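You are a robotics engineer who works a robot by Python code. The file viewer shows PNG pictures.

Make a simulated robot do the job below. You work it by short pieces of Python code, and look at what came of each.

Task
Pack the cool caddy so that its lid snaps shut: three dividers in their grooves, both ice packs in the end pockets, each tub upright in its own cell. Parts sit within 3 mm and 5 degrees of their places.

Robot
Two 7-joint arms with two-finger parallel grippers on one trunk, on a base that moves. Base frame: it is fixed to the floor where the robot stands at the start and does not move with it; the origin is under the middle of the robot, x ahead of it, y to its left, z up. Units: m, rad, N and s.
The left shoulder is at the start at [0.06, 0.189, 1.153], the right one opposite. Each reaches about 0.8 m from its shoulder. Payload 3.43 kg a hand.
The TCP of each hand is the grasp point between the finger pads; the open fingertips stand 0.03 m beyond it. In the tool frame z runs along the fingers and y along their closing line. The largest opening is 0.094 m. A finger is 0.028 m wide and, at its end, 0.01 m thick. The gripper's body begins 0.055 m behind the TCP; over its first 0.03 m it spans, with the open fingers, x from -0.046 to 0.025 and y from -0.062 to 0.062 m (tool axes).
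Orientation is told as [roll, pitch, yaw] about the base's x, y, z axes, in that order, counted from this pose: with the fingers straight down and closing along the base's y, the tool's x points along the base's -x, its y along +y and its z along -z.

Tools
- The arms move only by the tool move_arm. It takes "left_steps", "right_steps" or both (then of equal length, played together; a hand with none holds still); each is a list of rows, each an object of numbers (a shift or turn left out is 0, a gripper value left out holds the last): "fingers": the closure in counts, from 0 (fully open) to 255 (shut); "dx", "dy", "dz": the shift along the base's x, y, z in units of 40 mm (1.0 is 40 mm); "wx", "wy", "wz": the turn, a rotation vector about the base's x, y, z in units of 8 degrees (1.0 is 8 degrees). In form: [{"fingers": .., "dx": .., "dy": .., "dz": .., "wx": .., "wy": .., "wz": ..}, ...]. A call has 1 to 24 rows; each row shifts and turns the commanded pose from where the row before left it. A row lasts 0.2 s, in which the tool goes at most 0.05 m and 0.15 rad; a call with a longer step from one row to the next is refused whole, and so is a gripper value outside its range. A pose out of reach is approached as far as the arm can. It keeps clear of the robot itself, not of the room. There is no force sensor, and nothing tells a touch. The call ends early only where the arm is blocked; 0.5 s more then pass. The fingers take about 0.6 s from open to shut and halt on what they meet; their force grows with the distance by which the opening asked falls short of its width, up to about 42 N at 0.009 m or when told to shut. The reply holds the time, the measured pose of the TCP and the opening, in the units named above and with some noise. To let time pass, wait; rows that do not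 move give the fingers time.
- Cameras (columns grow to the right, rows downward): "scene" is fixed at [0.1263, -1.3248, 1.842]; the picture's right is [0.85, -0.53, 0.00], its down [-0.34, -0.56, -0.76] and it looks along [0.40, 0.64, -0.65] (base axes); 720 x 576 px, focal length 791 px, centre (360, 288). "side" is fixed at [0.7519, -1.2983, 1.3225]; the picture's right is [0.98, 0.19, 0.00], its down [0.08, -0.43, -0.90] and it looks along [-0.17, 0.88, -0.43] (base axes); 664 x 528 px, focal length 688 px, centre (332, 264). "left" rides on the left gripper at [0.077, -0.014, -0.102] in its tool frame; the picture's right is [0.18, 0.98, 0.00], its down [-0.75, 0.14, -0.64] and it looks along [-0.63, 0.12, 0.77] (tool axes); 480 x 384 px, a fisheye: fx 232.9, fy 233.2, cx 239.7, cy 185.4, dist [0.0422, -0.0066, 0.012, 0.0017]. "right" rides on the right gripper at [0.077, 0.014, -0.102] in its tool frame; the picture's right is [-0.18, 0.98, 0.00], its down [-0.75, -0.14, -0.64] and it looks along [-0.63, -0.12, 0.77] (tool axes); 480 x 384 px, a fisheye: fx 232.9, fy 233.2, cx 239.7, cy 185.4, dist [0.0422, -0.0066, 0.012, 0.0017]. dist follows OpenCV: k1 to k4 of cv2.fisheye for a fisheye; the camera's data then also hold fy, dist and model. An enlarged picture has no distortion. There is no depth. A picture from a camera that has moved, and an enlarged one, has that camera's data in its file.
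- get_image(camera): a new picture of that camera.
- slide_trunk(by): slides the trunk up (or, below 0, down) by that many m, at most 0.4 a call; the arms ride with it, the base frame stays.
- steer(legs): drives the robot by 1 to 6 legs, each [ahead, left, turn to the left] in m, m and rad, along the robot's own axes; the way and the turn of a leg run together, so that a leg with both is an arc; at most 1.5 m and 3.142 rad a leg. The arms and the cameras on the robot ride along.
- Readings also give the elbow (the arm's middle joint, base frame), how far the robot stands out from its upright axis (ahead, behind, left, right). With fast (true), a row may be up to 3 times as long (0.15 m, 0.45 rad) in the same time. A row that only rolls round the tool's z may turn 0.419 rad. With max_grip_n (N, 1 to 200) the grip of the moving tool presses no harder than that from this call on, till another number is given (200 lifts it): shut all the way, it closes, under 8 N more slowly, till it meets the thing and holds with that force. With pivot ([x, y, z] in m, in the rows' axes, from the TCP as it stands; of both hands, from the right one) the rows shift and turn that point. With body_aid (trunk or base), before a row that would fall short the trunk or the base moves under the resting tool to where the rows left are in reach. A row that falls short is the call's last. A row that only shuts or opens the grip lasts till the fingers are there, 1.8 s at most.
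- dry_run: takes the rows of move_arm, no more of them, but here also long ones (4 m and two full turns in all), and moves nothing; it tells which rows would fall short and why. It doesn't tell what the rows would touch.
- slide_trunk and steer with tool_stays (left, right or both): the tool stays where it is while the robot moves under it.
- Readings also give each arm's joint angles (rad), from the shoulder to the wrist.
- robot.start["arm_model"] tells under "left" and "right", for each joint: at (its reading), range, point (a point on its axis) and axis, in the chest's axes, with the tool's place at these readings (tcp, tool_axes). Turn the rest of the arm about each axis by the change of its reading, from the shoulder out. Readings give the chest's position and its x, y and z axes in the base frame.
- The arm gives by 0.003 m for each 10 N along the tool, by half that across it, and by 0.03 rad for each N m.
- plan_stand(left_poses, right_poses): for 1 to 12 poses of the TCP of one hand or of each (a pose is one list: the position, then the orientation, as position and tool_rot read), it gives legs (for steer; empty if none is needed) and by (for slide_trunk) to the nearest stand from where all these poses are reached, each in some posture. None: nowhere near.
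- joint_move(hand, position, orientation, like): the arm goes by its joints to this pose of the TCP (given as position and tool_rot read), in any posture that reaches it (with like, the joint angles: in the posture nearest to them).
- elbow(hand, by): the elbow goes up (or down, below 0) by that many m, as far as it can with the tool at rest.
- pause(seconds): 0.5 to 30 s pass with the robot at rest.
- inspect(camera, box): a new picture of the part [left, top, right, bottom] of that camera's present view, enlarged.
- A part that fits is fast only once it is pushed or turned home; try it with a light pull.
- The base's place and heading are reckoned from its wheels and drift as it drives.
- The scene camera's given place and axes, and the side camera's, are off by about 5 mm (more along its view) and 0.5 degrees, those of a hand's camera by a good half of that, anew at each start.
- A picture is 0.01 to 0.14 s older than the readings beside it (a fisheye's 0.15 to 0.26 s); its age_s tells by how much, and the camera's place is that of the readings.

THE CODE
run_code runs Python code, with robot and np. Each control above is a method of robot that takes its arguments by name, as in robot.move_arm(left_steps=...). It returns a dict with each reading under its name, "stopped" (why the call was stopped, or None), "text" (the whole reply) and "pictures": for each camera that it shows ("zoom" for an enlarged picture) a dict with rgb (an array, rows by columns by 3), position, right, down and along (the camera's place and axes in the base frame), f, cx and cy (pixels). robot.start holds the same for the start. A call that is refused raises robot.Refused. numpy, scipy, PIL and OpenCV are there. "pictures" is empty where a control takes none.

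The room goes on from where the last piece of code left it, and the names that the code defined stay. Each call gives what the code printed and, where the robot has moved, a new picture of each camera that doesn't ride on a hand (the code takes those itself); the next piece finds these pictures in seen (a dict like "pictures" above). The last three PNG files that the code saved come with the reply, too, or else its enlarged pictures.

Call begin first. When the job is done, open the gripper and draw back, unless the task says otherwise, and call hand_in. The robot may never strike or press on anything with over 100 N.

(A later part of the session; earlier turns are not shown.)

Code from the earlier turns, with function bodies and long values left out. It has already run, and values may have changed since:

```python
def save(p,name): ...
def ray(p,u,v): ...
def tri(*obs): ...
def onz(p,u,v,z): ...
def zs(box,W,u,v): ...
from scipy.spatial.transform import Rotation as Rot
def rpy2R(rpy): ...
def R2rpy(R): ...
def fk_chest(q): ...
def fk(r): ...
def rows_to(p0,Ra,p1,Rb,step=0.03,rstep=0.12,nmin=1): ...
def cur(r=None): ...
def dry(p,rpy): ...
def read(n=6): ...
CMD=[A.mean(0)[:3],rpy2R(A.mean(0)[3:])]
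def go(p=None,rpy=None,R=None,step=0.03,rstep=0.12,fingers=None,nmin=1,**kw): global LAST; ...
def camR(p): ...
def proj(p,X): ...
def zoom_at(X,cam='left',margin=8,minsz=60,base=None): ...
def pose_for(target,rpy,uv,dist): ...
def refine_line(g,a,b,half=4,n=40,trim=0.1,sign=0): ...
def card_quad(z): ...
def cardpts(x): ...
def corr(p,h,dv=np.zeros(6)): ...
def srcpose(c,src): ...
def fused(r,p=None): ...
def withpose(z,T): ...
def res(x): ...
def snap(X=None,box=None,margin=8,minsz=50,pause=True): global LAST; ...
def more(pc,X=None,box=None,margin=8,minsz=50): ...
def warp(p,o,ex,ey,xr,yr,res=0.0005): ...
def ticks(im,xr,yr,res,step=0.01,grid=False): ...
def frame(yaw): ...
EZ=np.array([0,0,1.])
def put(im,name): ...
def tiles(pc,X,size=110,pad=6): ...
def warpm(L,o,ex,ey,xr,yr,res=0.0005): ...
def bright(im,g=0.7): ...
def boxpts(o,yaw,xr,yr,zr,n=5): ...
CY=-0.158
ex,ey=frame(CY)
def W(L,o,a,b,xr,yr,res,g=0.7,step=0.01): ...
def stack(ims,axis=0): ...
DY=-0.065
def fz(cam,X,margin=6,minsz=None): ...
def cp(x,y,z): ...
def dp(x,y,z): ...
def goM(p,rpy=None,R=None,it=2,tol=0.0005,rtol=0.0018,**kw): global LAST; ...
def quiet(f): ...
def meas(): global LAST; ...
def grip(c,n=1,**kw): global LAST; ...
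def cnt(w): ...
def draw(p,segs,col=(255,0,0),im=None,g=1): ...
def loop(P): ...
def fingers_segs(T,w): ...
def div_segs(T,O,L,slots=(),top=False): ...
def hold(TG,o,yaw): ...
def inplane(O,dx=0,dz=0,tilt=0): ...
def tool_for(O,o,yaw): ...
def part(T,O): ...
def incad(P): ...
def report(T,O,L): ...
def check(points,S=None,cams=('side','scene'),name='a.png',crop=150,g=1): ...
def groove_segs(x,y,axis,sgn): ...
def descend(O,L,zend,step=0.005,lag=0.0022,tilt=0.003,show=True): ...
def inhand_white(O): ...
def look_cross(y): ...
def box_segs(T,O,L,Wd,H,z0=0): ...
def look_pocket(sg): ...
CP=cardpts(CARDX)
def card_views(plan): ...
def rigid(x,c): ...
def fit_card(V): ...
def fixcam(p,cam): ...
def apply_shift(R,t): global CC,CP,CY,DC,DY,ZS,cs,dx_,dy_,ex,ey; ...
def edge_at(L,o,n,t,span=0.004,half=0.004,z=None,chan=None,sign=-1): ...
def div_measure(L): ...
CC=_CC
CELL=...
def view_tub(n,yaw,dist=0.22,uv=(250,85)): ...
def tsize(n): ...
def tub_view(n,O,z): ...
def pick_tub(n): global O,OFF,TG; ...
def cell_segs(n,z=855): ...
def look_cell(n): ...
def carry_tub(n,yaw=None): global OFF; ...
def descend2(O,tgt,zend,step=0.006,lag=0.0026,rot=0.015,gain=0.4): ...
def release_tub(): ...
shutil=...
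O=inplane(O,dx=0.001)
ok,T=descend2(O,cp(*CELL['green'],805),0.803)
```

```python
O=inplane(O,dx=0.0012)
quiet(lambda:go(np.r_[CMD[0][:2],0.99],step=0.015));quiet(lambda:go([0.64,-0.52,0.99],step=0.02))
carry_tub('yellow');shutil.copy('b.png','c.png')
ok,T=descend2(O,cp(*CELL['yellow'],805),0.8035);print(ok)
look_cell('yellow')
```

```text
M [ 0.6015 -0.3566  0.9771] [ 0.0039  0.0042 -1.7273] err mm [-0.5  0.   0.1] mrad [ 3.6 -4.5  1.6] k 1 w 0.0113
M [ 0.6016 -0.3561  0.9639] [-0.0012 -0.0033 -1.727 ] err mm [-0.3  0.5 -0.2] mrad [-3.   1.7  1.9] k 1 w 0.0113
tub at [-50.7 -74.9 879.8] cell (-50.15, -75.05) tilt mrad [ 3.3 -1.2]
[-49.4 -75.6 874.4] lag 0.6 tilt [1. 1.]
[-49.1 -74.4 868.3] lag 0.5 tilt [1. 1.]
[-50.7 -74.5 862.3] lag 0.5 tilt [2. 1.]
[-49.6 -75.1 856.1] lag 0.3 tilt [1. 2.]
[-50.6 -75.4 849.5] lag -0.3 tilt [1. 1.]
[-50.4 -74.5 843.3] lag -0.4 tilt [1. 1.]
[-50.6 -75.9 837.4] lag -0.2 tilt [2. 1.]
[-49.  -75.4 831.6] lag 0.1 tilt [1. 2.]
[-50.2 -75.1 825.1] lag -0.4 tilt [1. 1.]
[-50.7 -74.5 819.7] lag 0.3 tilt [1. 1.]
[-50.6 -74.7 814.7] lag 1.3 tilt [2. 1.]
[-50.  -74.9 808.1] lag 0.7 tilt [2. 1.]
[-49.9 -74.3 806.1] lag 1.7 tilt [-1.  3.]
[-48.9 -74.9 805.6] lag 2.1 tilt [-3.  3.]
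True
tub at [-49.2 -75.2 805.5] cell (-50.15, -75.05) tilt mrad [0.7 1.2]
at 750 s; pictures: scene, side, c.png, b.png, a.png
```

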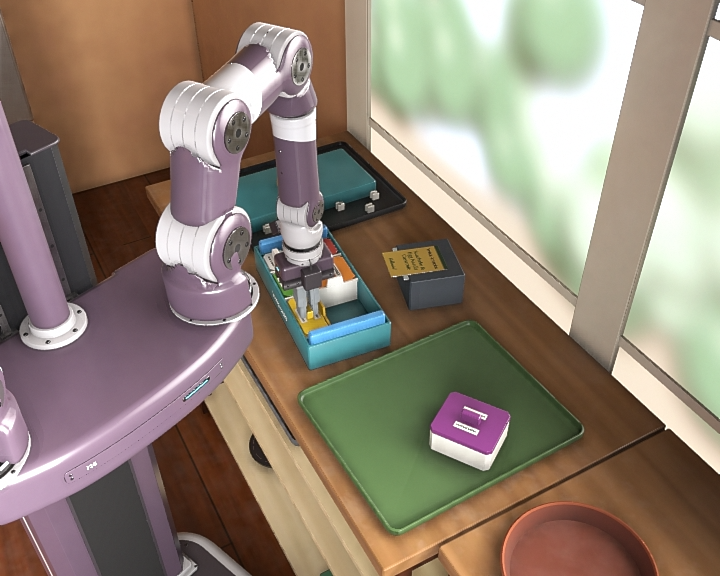

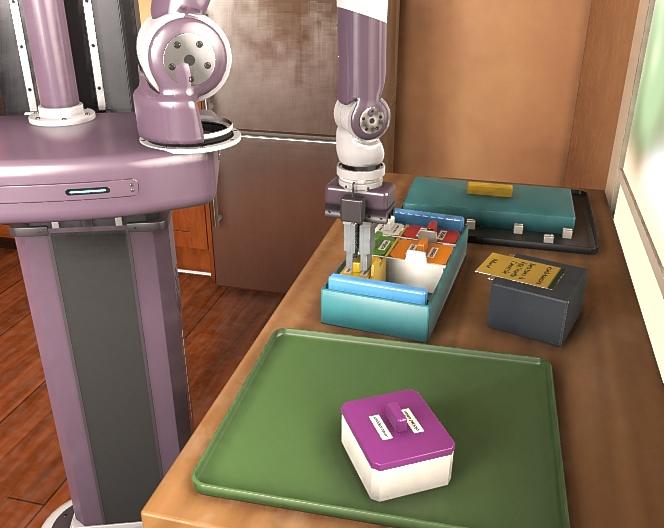

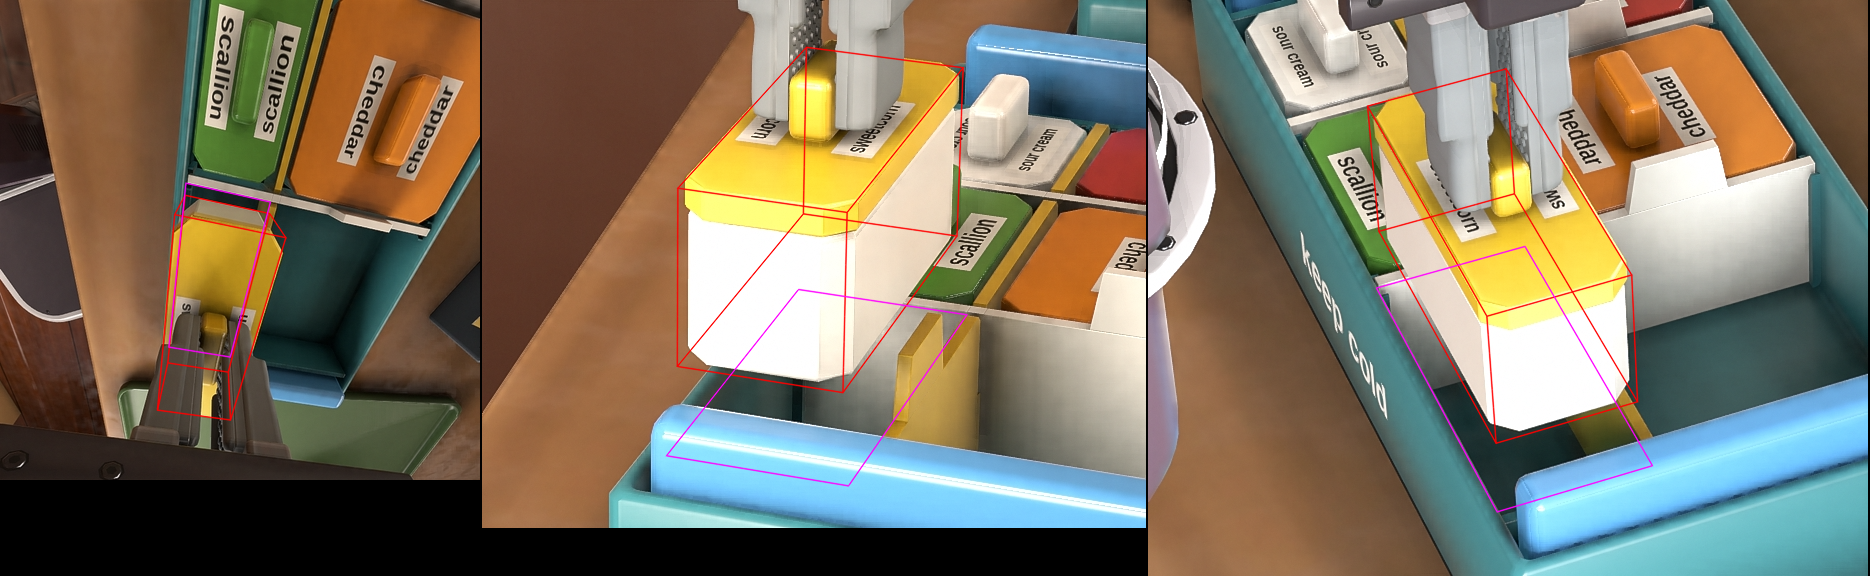

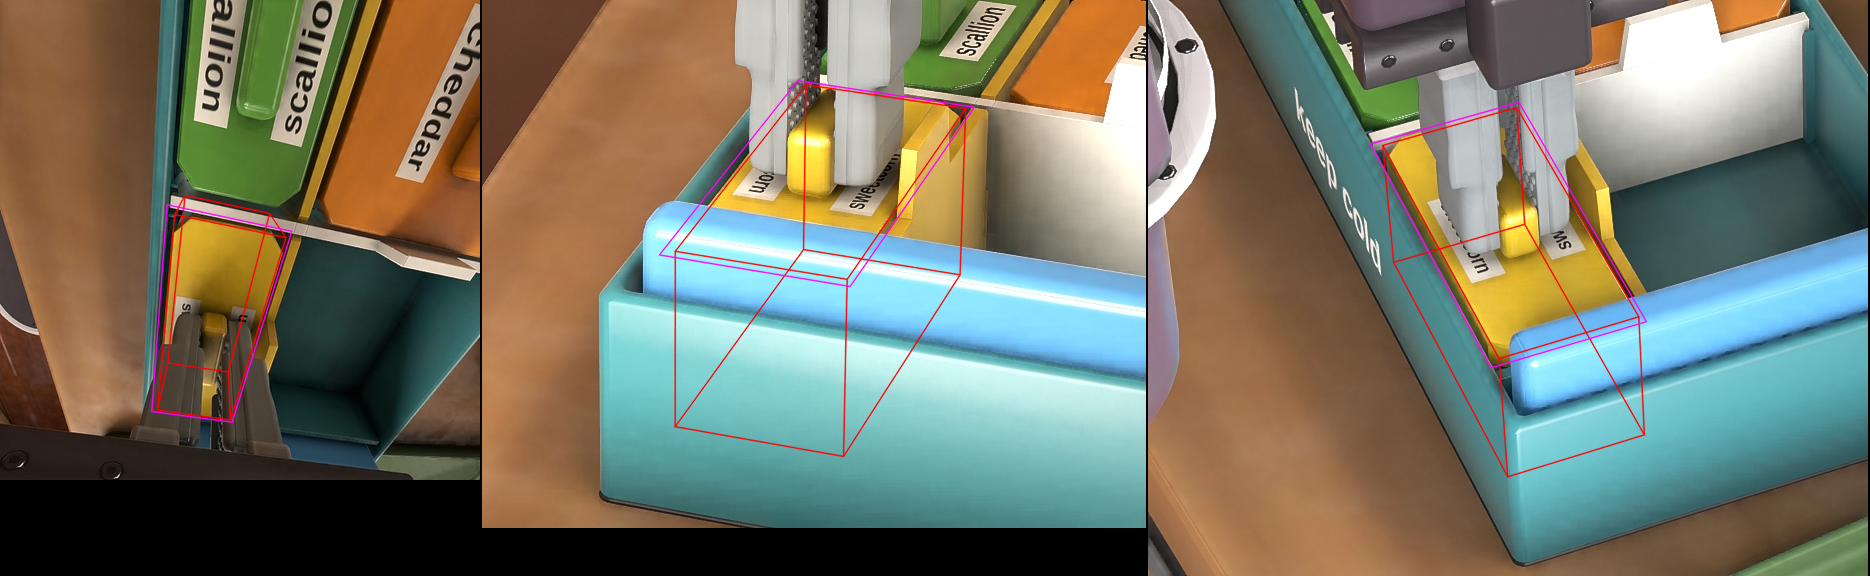

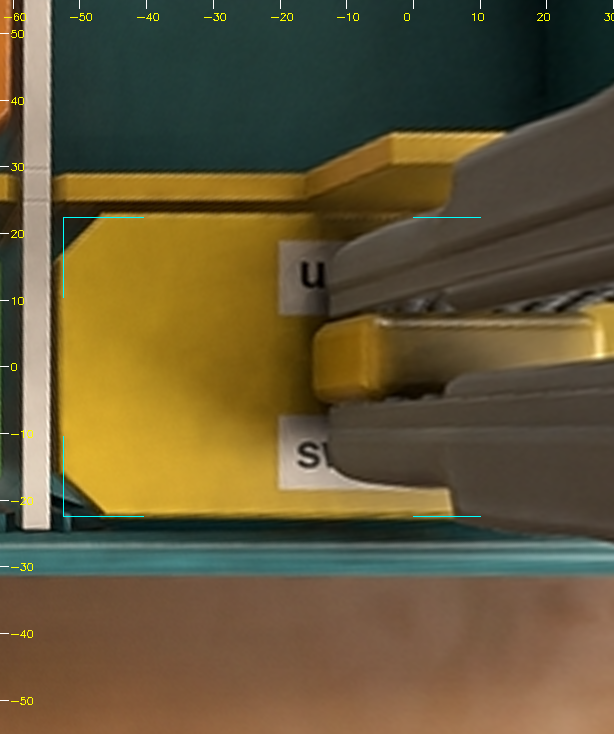

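```python
quiet(lambda:go(CMD[0]+[0,0,0.0012],step=0.002))
grip(cnt(0.0175))
quiet(lambda:go(CMD[0]+[0,0,0.024],step=0.006));quiet(lambda:go(np.r_[CMD[0][:2],0.97]))
pick_tub('purple')
```

```text
width 0.0169 None
width 0.0303 None
M [ 0.6972 -0.7172  0.9147] [ 0.0018 -0.0026 -1.0661] err mm [-0.5 -0.2 -0.3] mrad [-1.4 -2.8  3.8] k 2 w 0.0303
M [ 0.6975 -0.7173  0.889 ] [ 0.0013 -0.003  -1.0661] err mm [-0.2 -0.4 -0.5] mrad [-2.  -2.5  3.8] k 0 w 0.0303
width 0.0182 None
width 0.0113 None
[-0.0001  0.      0.0838] 0.001996559442585357
width 0.0113
at 767 s; pictures: scene, side, a.png, b.png
```

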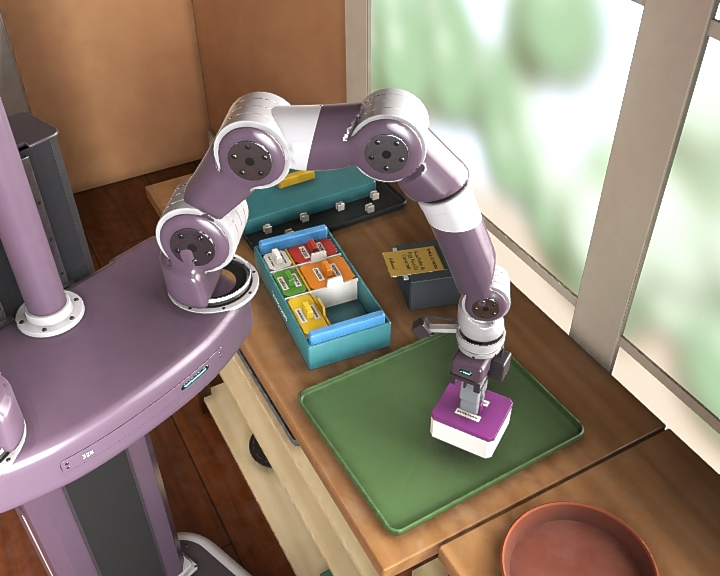

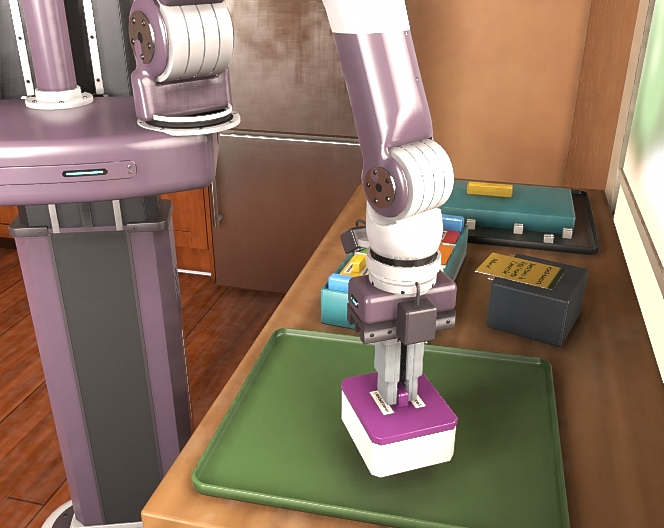

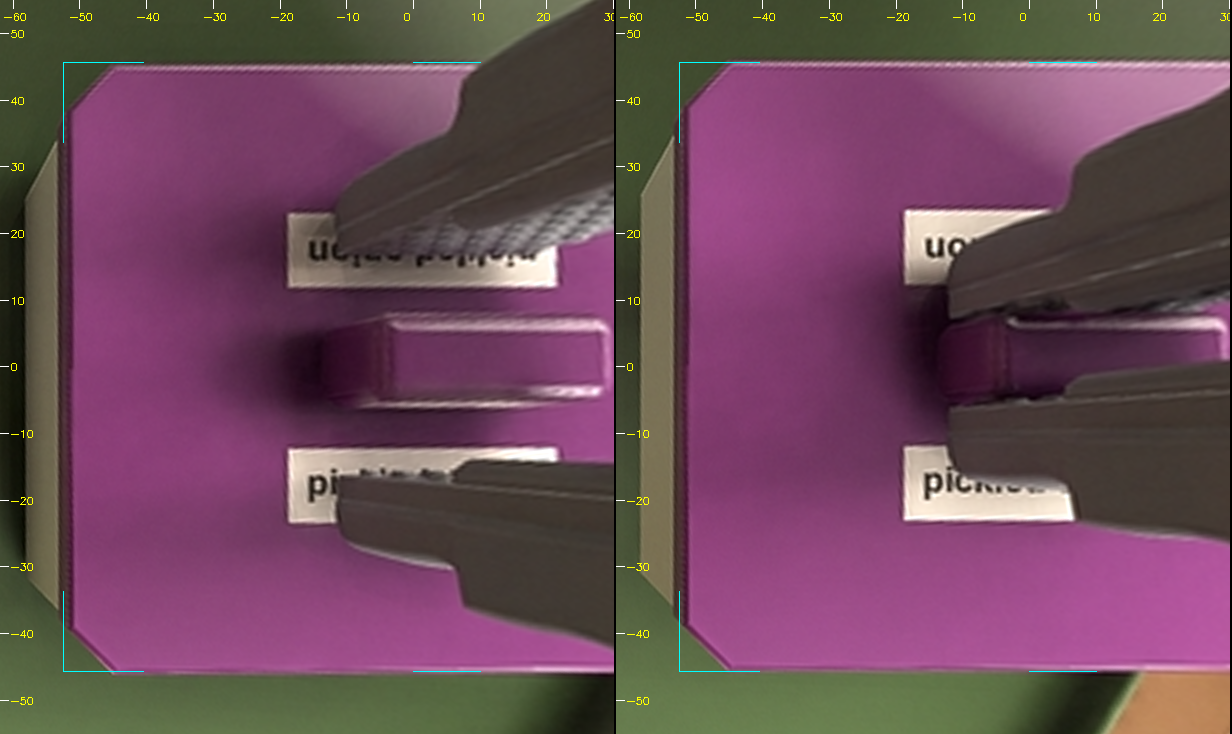

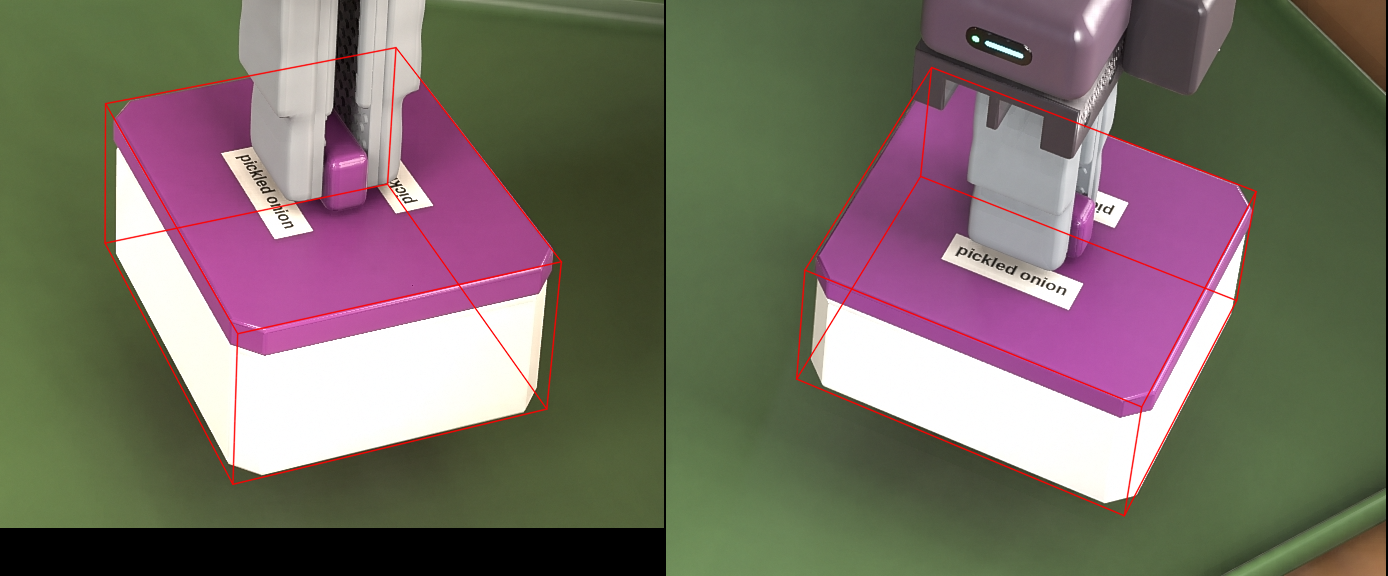

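```python
O=inplane(O,dx=0.0014)
carry_tub('purple');shutil.copy('b.png','c.png')
ok,T=descend2(O,cp(*CELL['purple'],805),0.8035);print(ok)
look_cell('purple')
```

```text
M [ 0.6789 -0.3681  0.9773] [-0.0016 -0.0052 -1.7243] err mm [ 0.8 -0.1  0.5] mrad [-2.9  2.1  4.6] k 1 w 0.0113
M [ 0.6782 -0.3685  0.9642] [-0.0015 -0.0056 -1.724 ] err mm [ 0.1 -0.6  0.4] mrad [-3.3  2.   4.9] k 0 w 0.0113
tub at [ 26.9 -75.9 880.5] cell (26.85, -75.05) tilt mrad [ 3.6 -1.5]
[ 26.  -74.6 874.7] lag 0.2 tilt [-0.  1.]
[ 27.5 -74.6 868.4] lag -0.1 tilt [-0.  1.]
[ 26.9 -75.5 862.3] lag -0.2 tilt [ 0. -0.]
[ 26.7 -74.8 856.3] lag -0.1 tilt [0. 1.]
[ 26.9 -75.  850.7] lag 0.3 tilt [-0.  0.]
[ 27.3 -74.6 844.4] lag 0.0 tilt [-0.  0.]
[ 26.1 -74.7 837.8] lag -0.6 tilt [-0. -0.]
[ 26.9 -75.6 832.1] lag -0.1 tilt [0. 0.]
[ 26.7 -75.2 826.6] lag 0.5 tilt [ 0. -0.]
[ 26.8 -74.4 820.7] lag 0.6 tilt [0. 0.]
[ 26.5 -75.5 815. ] lag 0.9 tilt [ 0. -0.]
[ 26.9 -74.9 809.1] lag 1.0 tilt [-0. -0.]
[ 27.4 -74.8 806. ] lag 0.9 tilt [-0.  1.]
[ 27.3 -74.9 806.1] lag 2.6 tilt [-4.  2.]
True
tub at [ 27.3 -74.9 806.1] cell (26.85, -75.05) tilt mrad [-0.6  0.5]
at 798 s; pictures: scene, side, c.png, b.png, a.png
```

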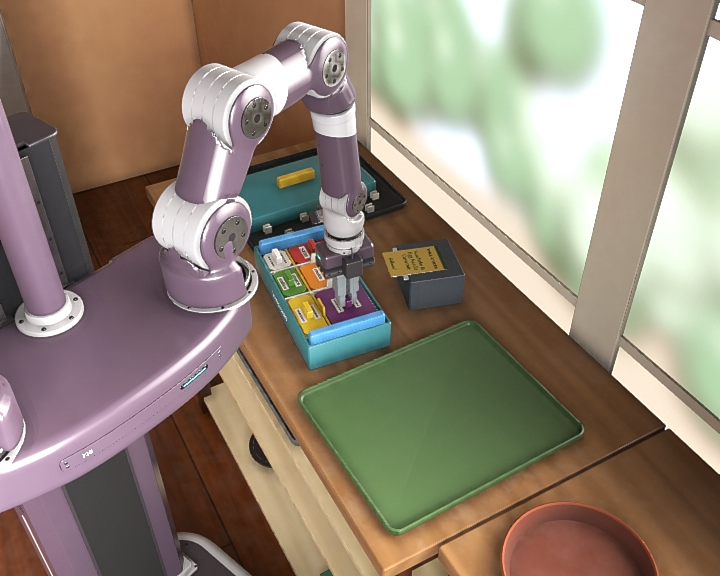

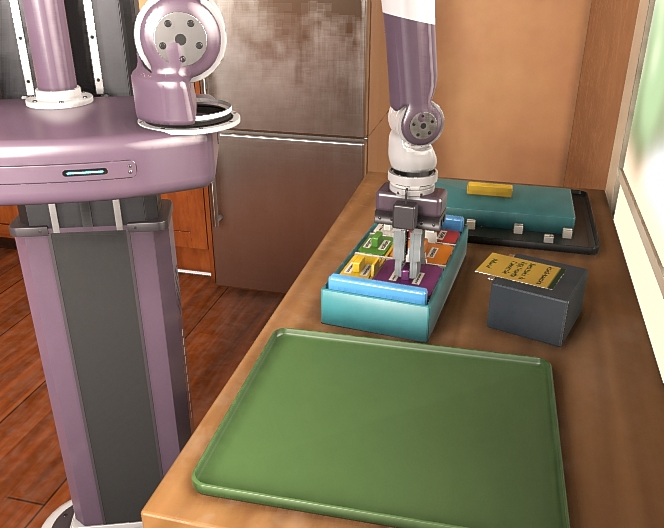

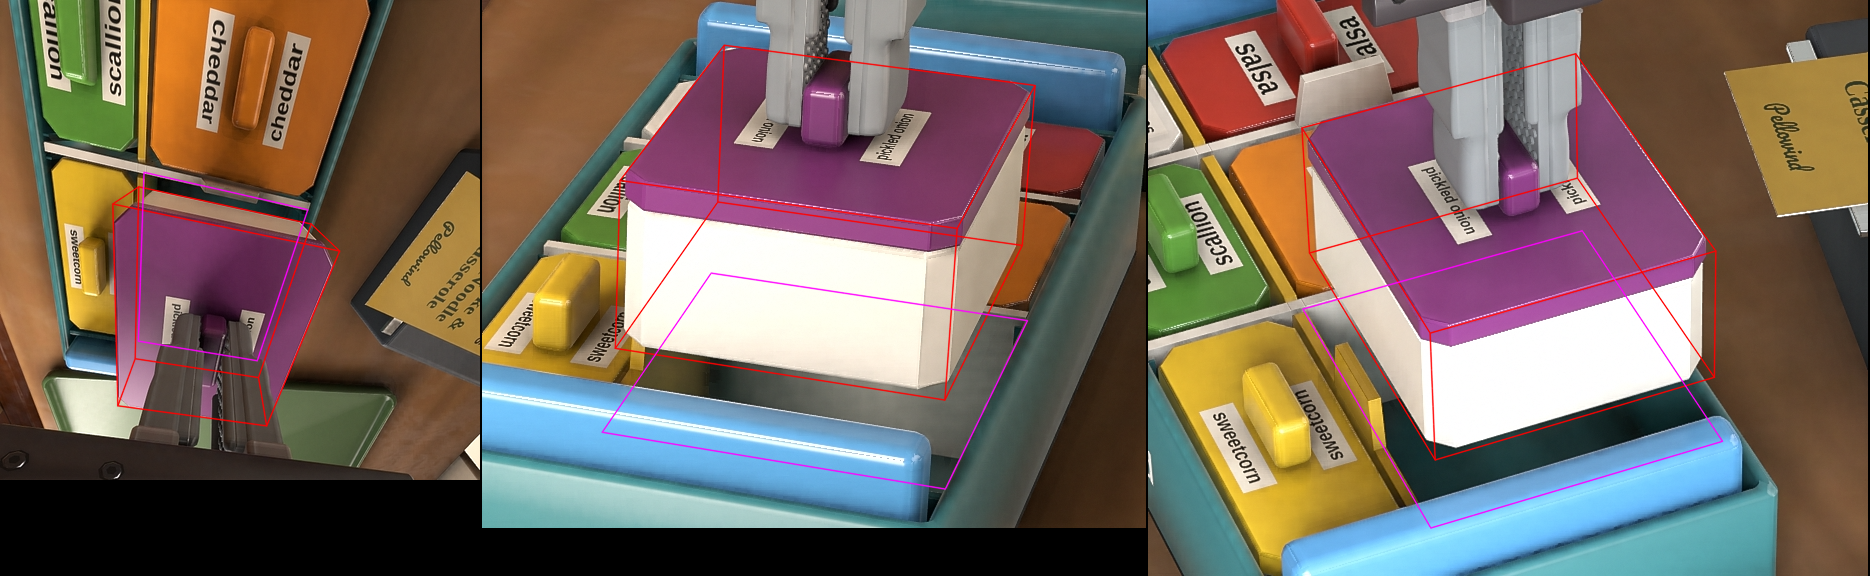

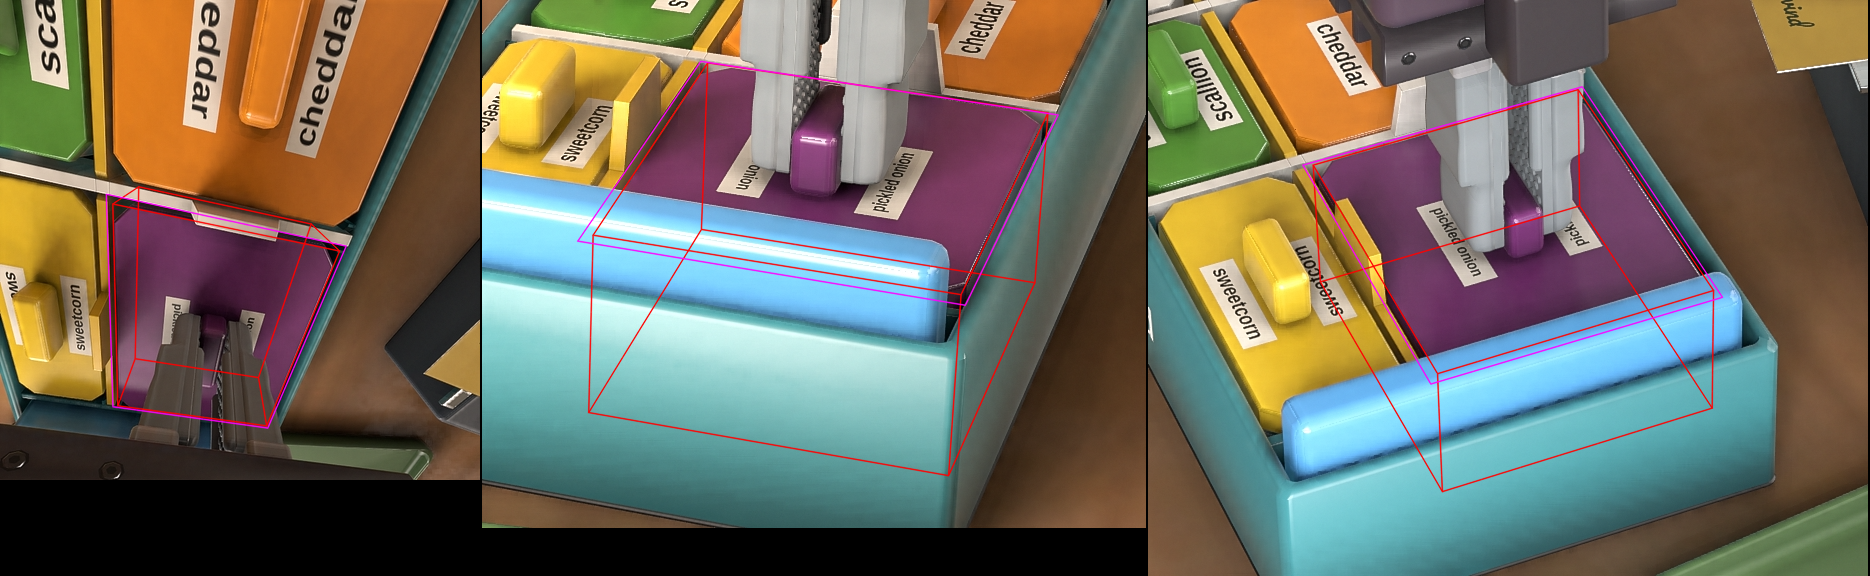

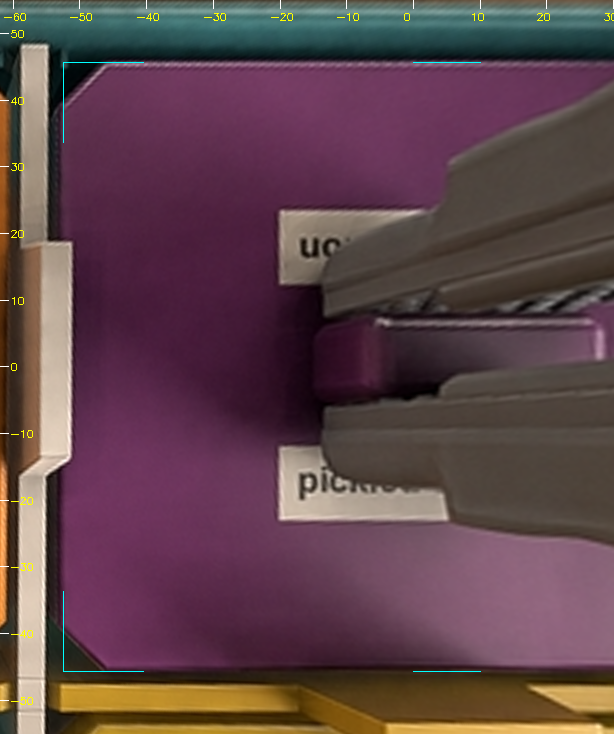

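```python
release_tub();grip(0)
PK=[]
for q,rpy in [(cp(30,14,1030),[0,0,CY]),(cp(-30,-14,1030),[0,0,CY+np.pi])]:
    if rpy[2]>2: quiet(lambda:go(None,[0,0,1.4]))
    t=dry(q,rpy)
    if 'every row' not in t: print(t); continue
    quiet(lambda:go(q,rpy));pc=snap();PK.append(tiles(pc,boxpts(CC,CY,(-.085,.085),(-.165,.165),(0.85,0.875))))
put(W(PK[0],cp(0,0,855),ey,-ex,(-.17,.17),(-.09,.09),0.00025,g=0.85),'a.png')
put(W(PK[1],cp(0,0,855),ey,-ex,(-.17,.17),(-.09,.09),0.00025,g=0.85),'b.png')
put(stack([W(L,cp(0,0,872),ey,-ex,yr,(-.09,.09),0.00025,g=0.85) for L in PK for yr in [(-.17,-.12),(.12,.17)]],1),'c.png')
```

```text
width 0.0195 None
width 0.0938 None
at 813 s; pictures: scene, side, a.png, b.png, c.png
```

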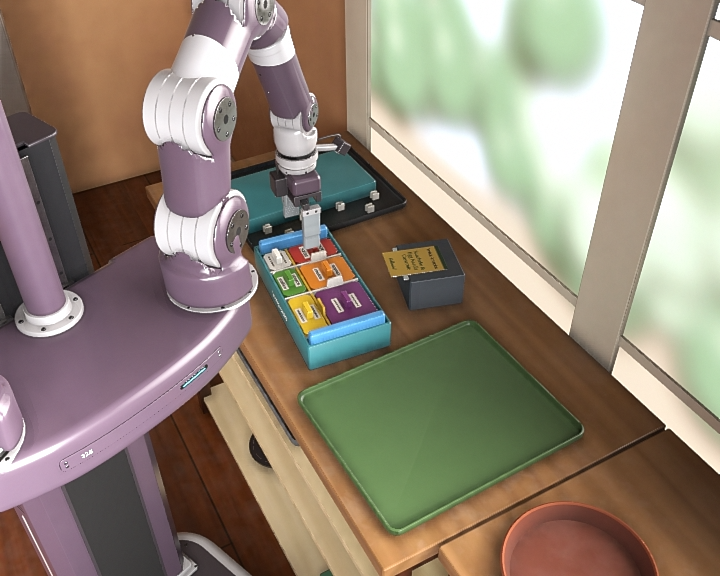

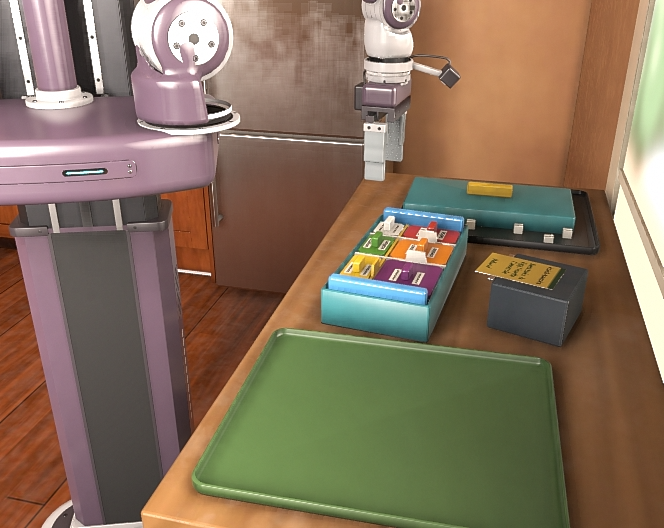

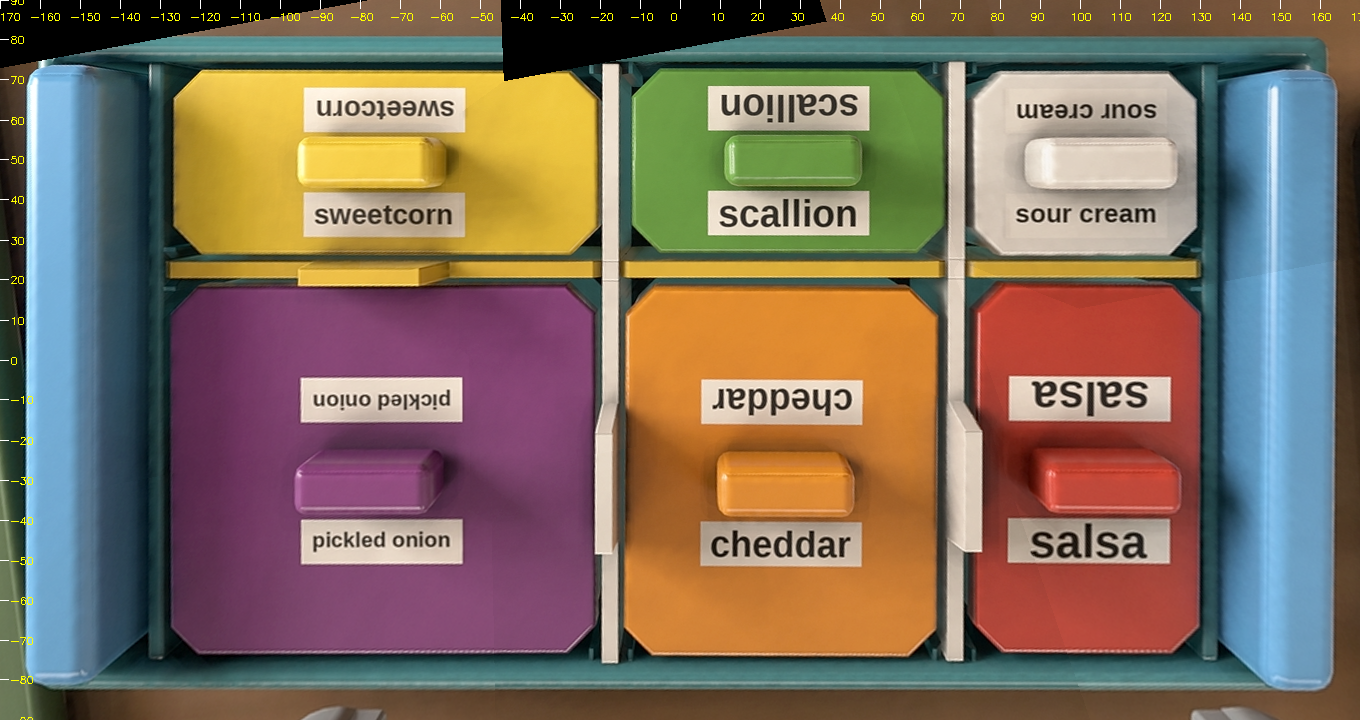

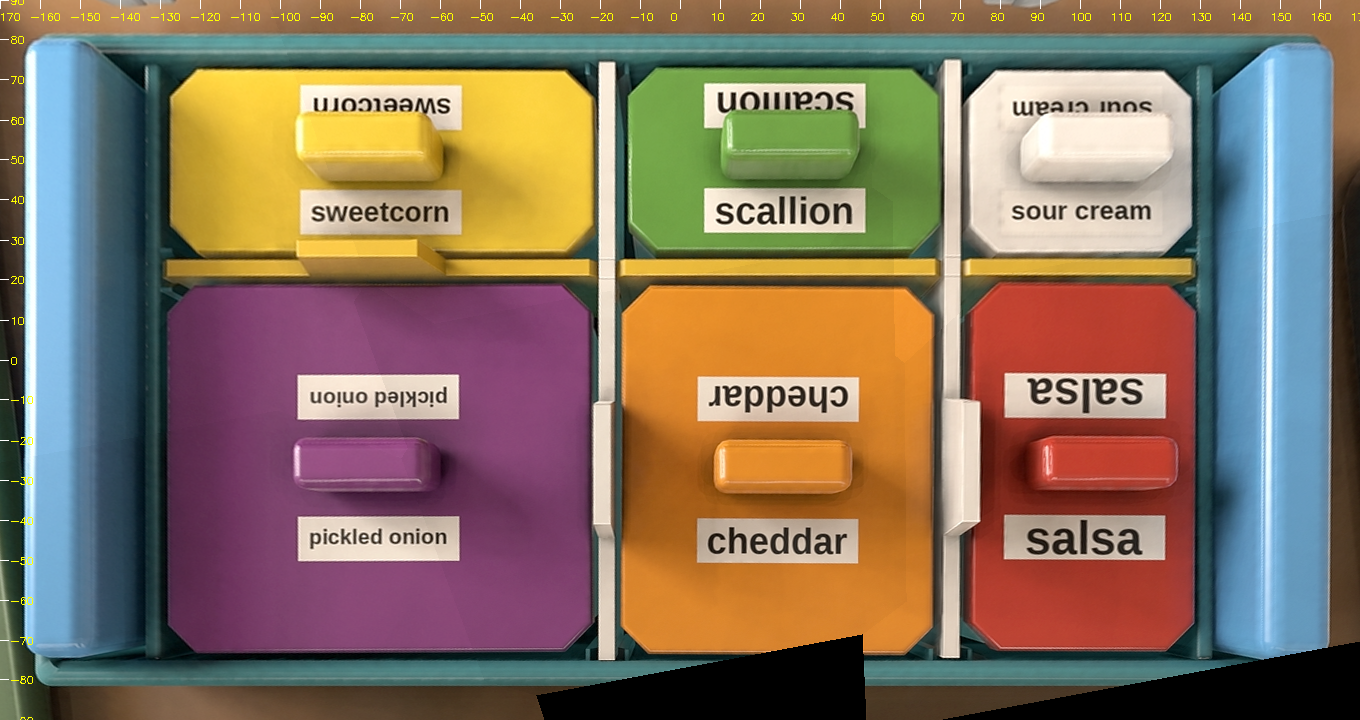

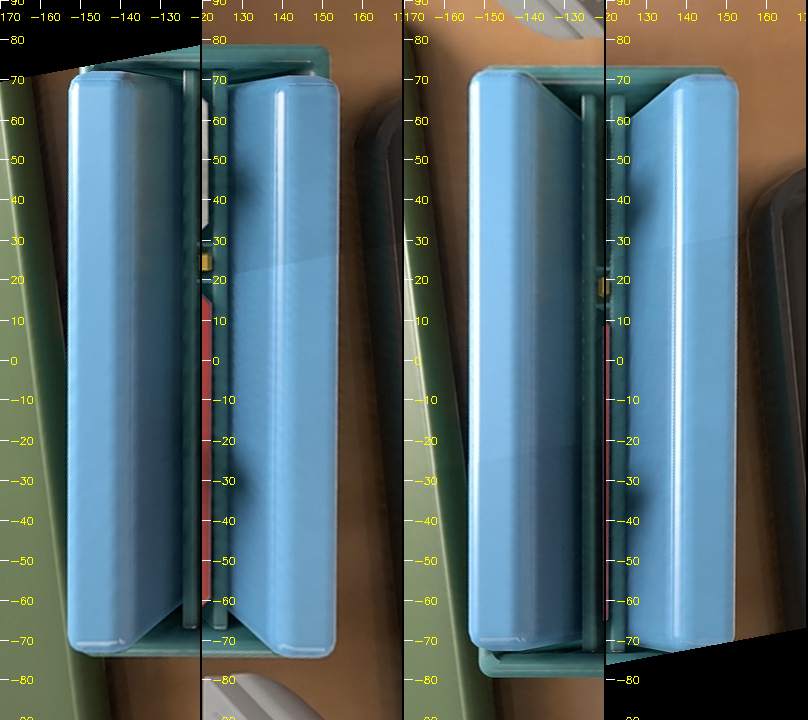

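```python
quiet(lambda:go([0.66,-0.45,1.03],[0,0,1.3]));quiet(lambda:go([0.66,-0.62,1.03],[0,0,-0.3]))
r=robot.steer(legs=[[0,0,-0.355]]);print(r['stopped'],r['robot x, y, heading'])
r=robot.steer(legs=[[-0.52,0,0],[0,0.055,0]]);print(r['stopped'],r['robot x, y, heading'],r['left_position'],r['chest position']);LAST=r
CMD[0],CMD[1]=cur(r)
V=card_views([([0,0,-1.2],(240,90),0.24),([0,0,-2.2],(240,80),0.24),([0,0,-3.0],(240,80),0.24),([0,0,-1.6],(240,90),0.22),([0,0,-0.2],(240,90),0.24),([0,0,0.7],(240,90),0.24)])
x=fit_card(V)
apply_shift(*rigid(x,CP.mean(0)))
M=[]
for q,rpy in [(cp(0,14,1000),[0,0,CY]),(cp(0,-40,1000),[0,0,CY-np.pi/2]),(cp(0,-14,1000),[0,0,CY-np.pi])]:
    t=dry(q,rpy)
    if 'every row' not in t: print(t); continue
    quiet(lambda:go(q,rpy));pc=snap();M.append(tiles(pc,boxpts(CC,CY,(-.085,.085),(-.165,.165),(0.85,0.875))))
put(stack([W(L,cp(0,0,855),ey,-ex,(-.17,.17),(-.09,.09),0.00025,g=0.85) for L in (M[0],M[2])]),'a.png')
```

```text
None [0.1953, -0.4733, -1.627]
None [0.2804, 0.0404, -1.623] [0.6642, -0.2567, 1.0273] [0.2831, 0.0417, 1.2132]
shift [-0.0203 -2.2199  0.2553 -3.4123] cost 10.158956226827486 dv [0.1934 0.1935 0.2233 0.416  0.3676 0.5873]
at 854 s; pictures: scene, side, a.png
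```

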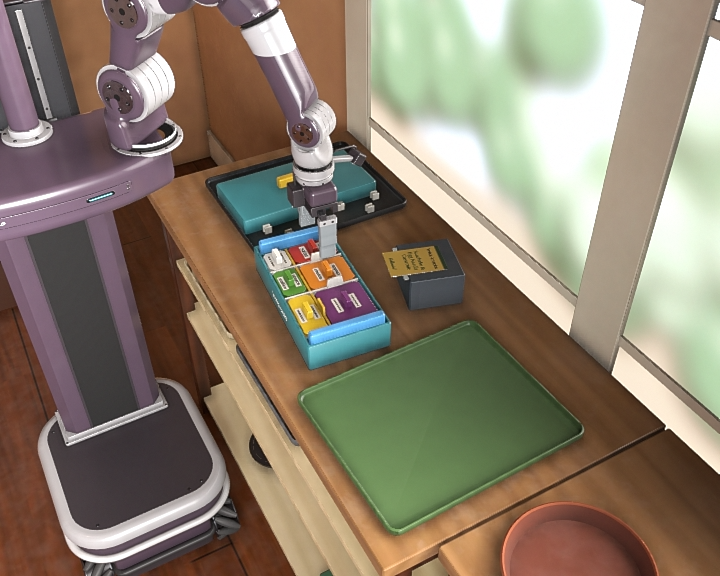

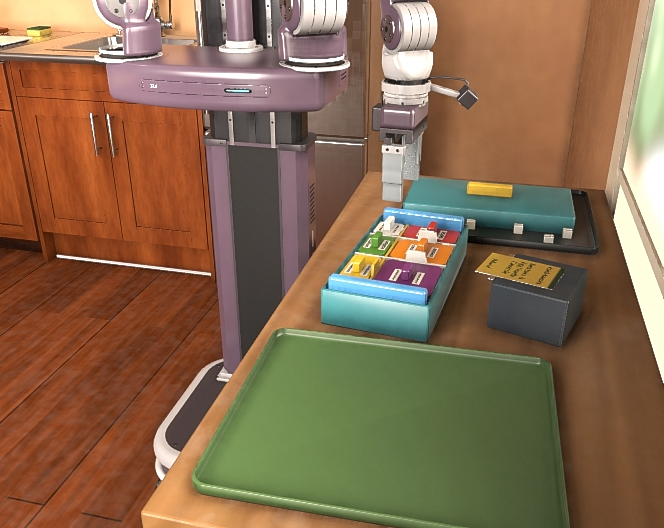

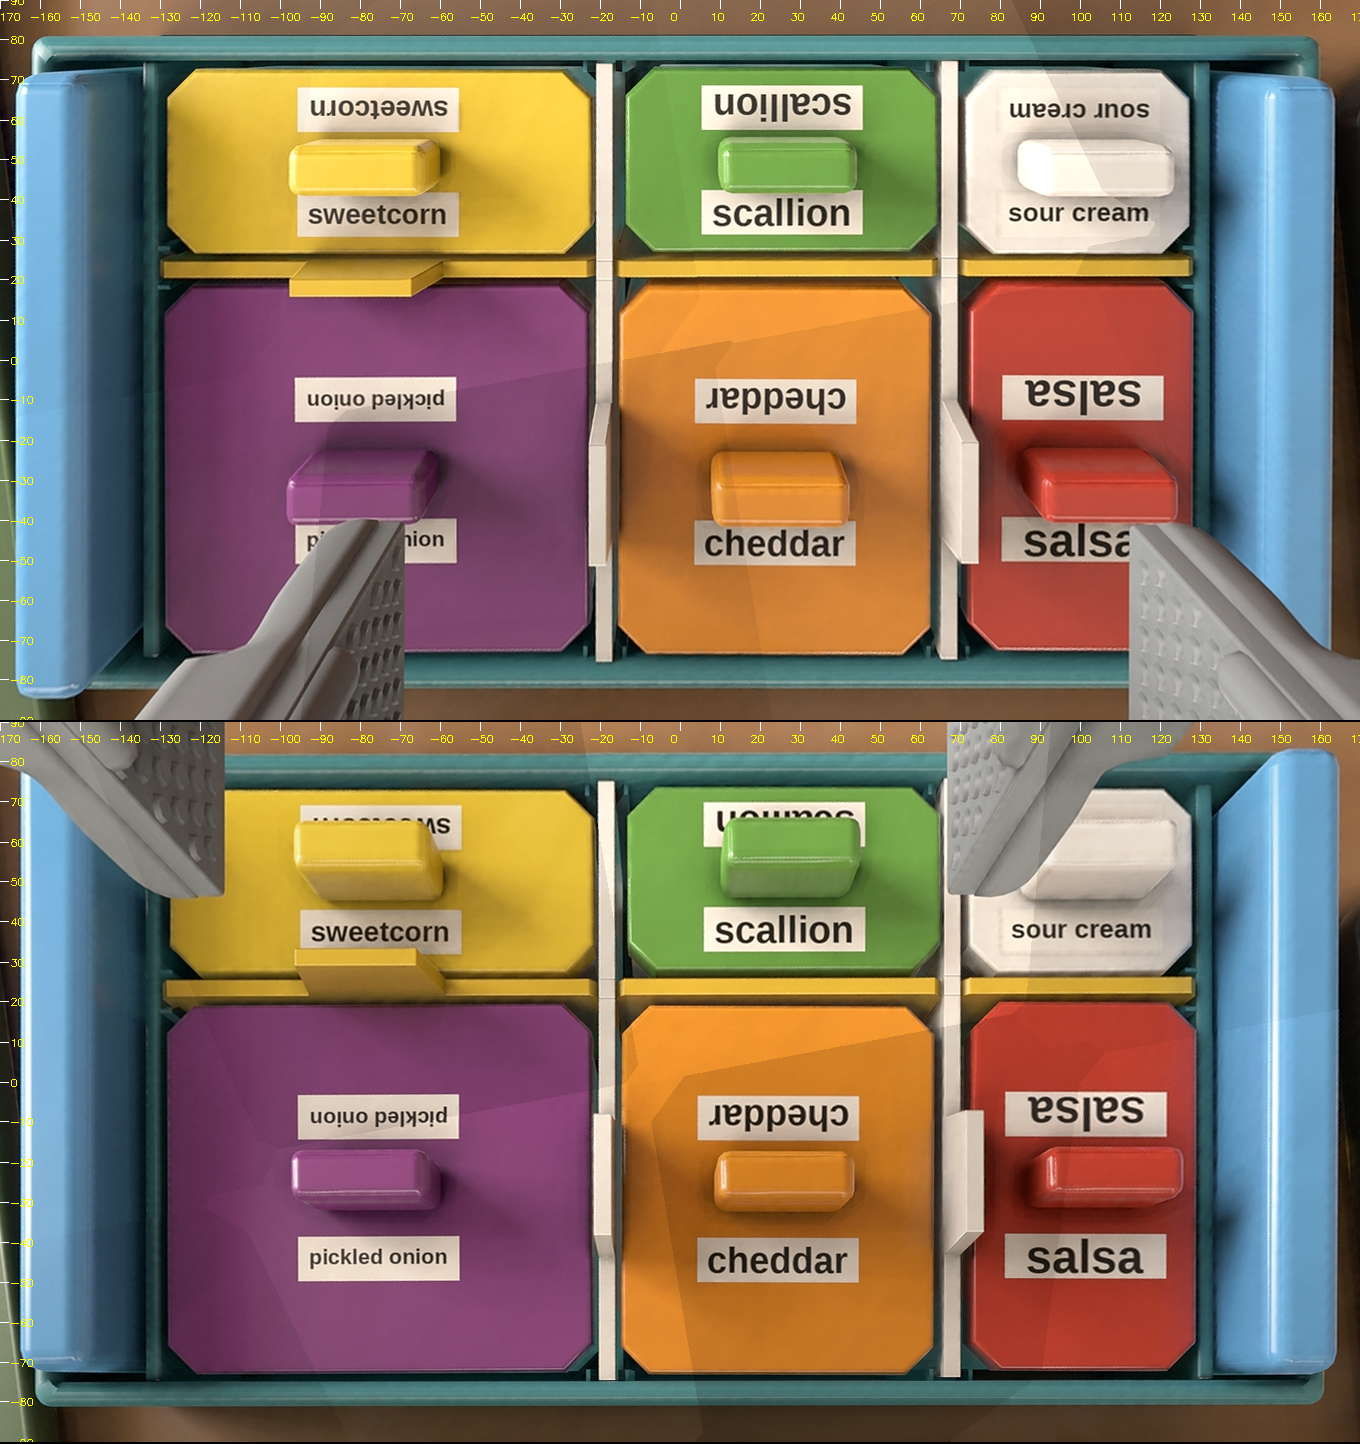

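```python
R_=Rot.from_rotvec([0,0,0.0025]).as_matrix();apply_shift(R_,CC-R_@CC-0.0006*ey)
quiet(lambda:go([0.74,-0.1,1.03],[0,0,-1.6]))
LC=dp(-14.5,118.5,0);LY=DY
LV=[]
LP=boxpts(LC,LY,(-.17,.17),(-.09,.09),(0.838,),n=7)
for q,rpy in [(dp(-14.5,118.5+20,1040),[0,0,DY-np.pi/2]),(dp(-80,132,1030),[0,0,DY]),(dp(100,132,1000),[0,0,DY]),(dp(-14.5,118.5-20,1040),[0,0,DY+np.pi/2])]:
    t=dry(q,rpy)
    if 'every row' not in t: print(t); continue
    quiet(lambda:go(q,rpy));pc=snap();LV.append(tiles(pc,LP))
put(stack([W(L,LC+EZ*0.838,*frame(LY),(-.18,.18),(-.1,.1),0.0004,g=0.85) for L in LV[:2]]+[]),'a.png')
put(stack([W(L,LC+EZ*0.838,*frame(LY),(-.18,.18),(-.1,.1),0.0004,g=0.85) for L in LV[2:]]+[]),'b.png')
lx,ly=frame(LY)
for L in LV:
    out=[]
    for (x_,y_,n,t) in [(-165,-50,-lx,ly),(-165,50,-lx,ly),(165,-50,lx,ly),(165,50,lx,ly),(-130,85.5,ly,lx),(0,85.5,ly,lx),(130,85.5,ly,lx),(-130,-85.5,-ly,lx),(0,-85.5,-ly,lx),(130,-85.5,-ly,lx)]:
        with np.errstate(all='ignore'): e,g=edge_at(L,LC+lx*x_/1000+ly*y_/1000+EZ*0.837,n,t,chan=[-0.5,0.75,0.75])
        v=(x_ if abs(n@lx)>0.5 else y_);out.append(v+np.sign(v)*e*1000 if g>1.5 else np.nan)
    print(np.round(out,1),((L[0]['position']-LC)@np.array([lx,ly,EZ]).T*1000).round())
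```

```text
[-163.5 -163.6  168.3  168.2   86.    86.2   85.9    nan  -87.7  -83.8] [ -13.   97. 1143.]
[-163.9 -163.9  167.8  167.9   85.3   85.2   85.2  -86.8  -82.3  -86.7] [-145.    1. 1132.]
[  nan   nan 165.8 165.7   nan  84.9  84.8   nan   nan -87.1] [  36.    1. 1102.]
[-163.4 -163.4  168.1  167.9    nan   86.1    nan  -87.7  -87.5  -87.4] [  10.  -98. 1142.]
at 870 s; pictures: scene, side, a.png, b.png
```

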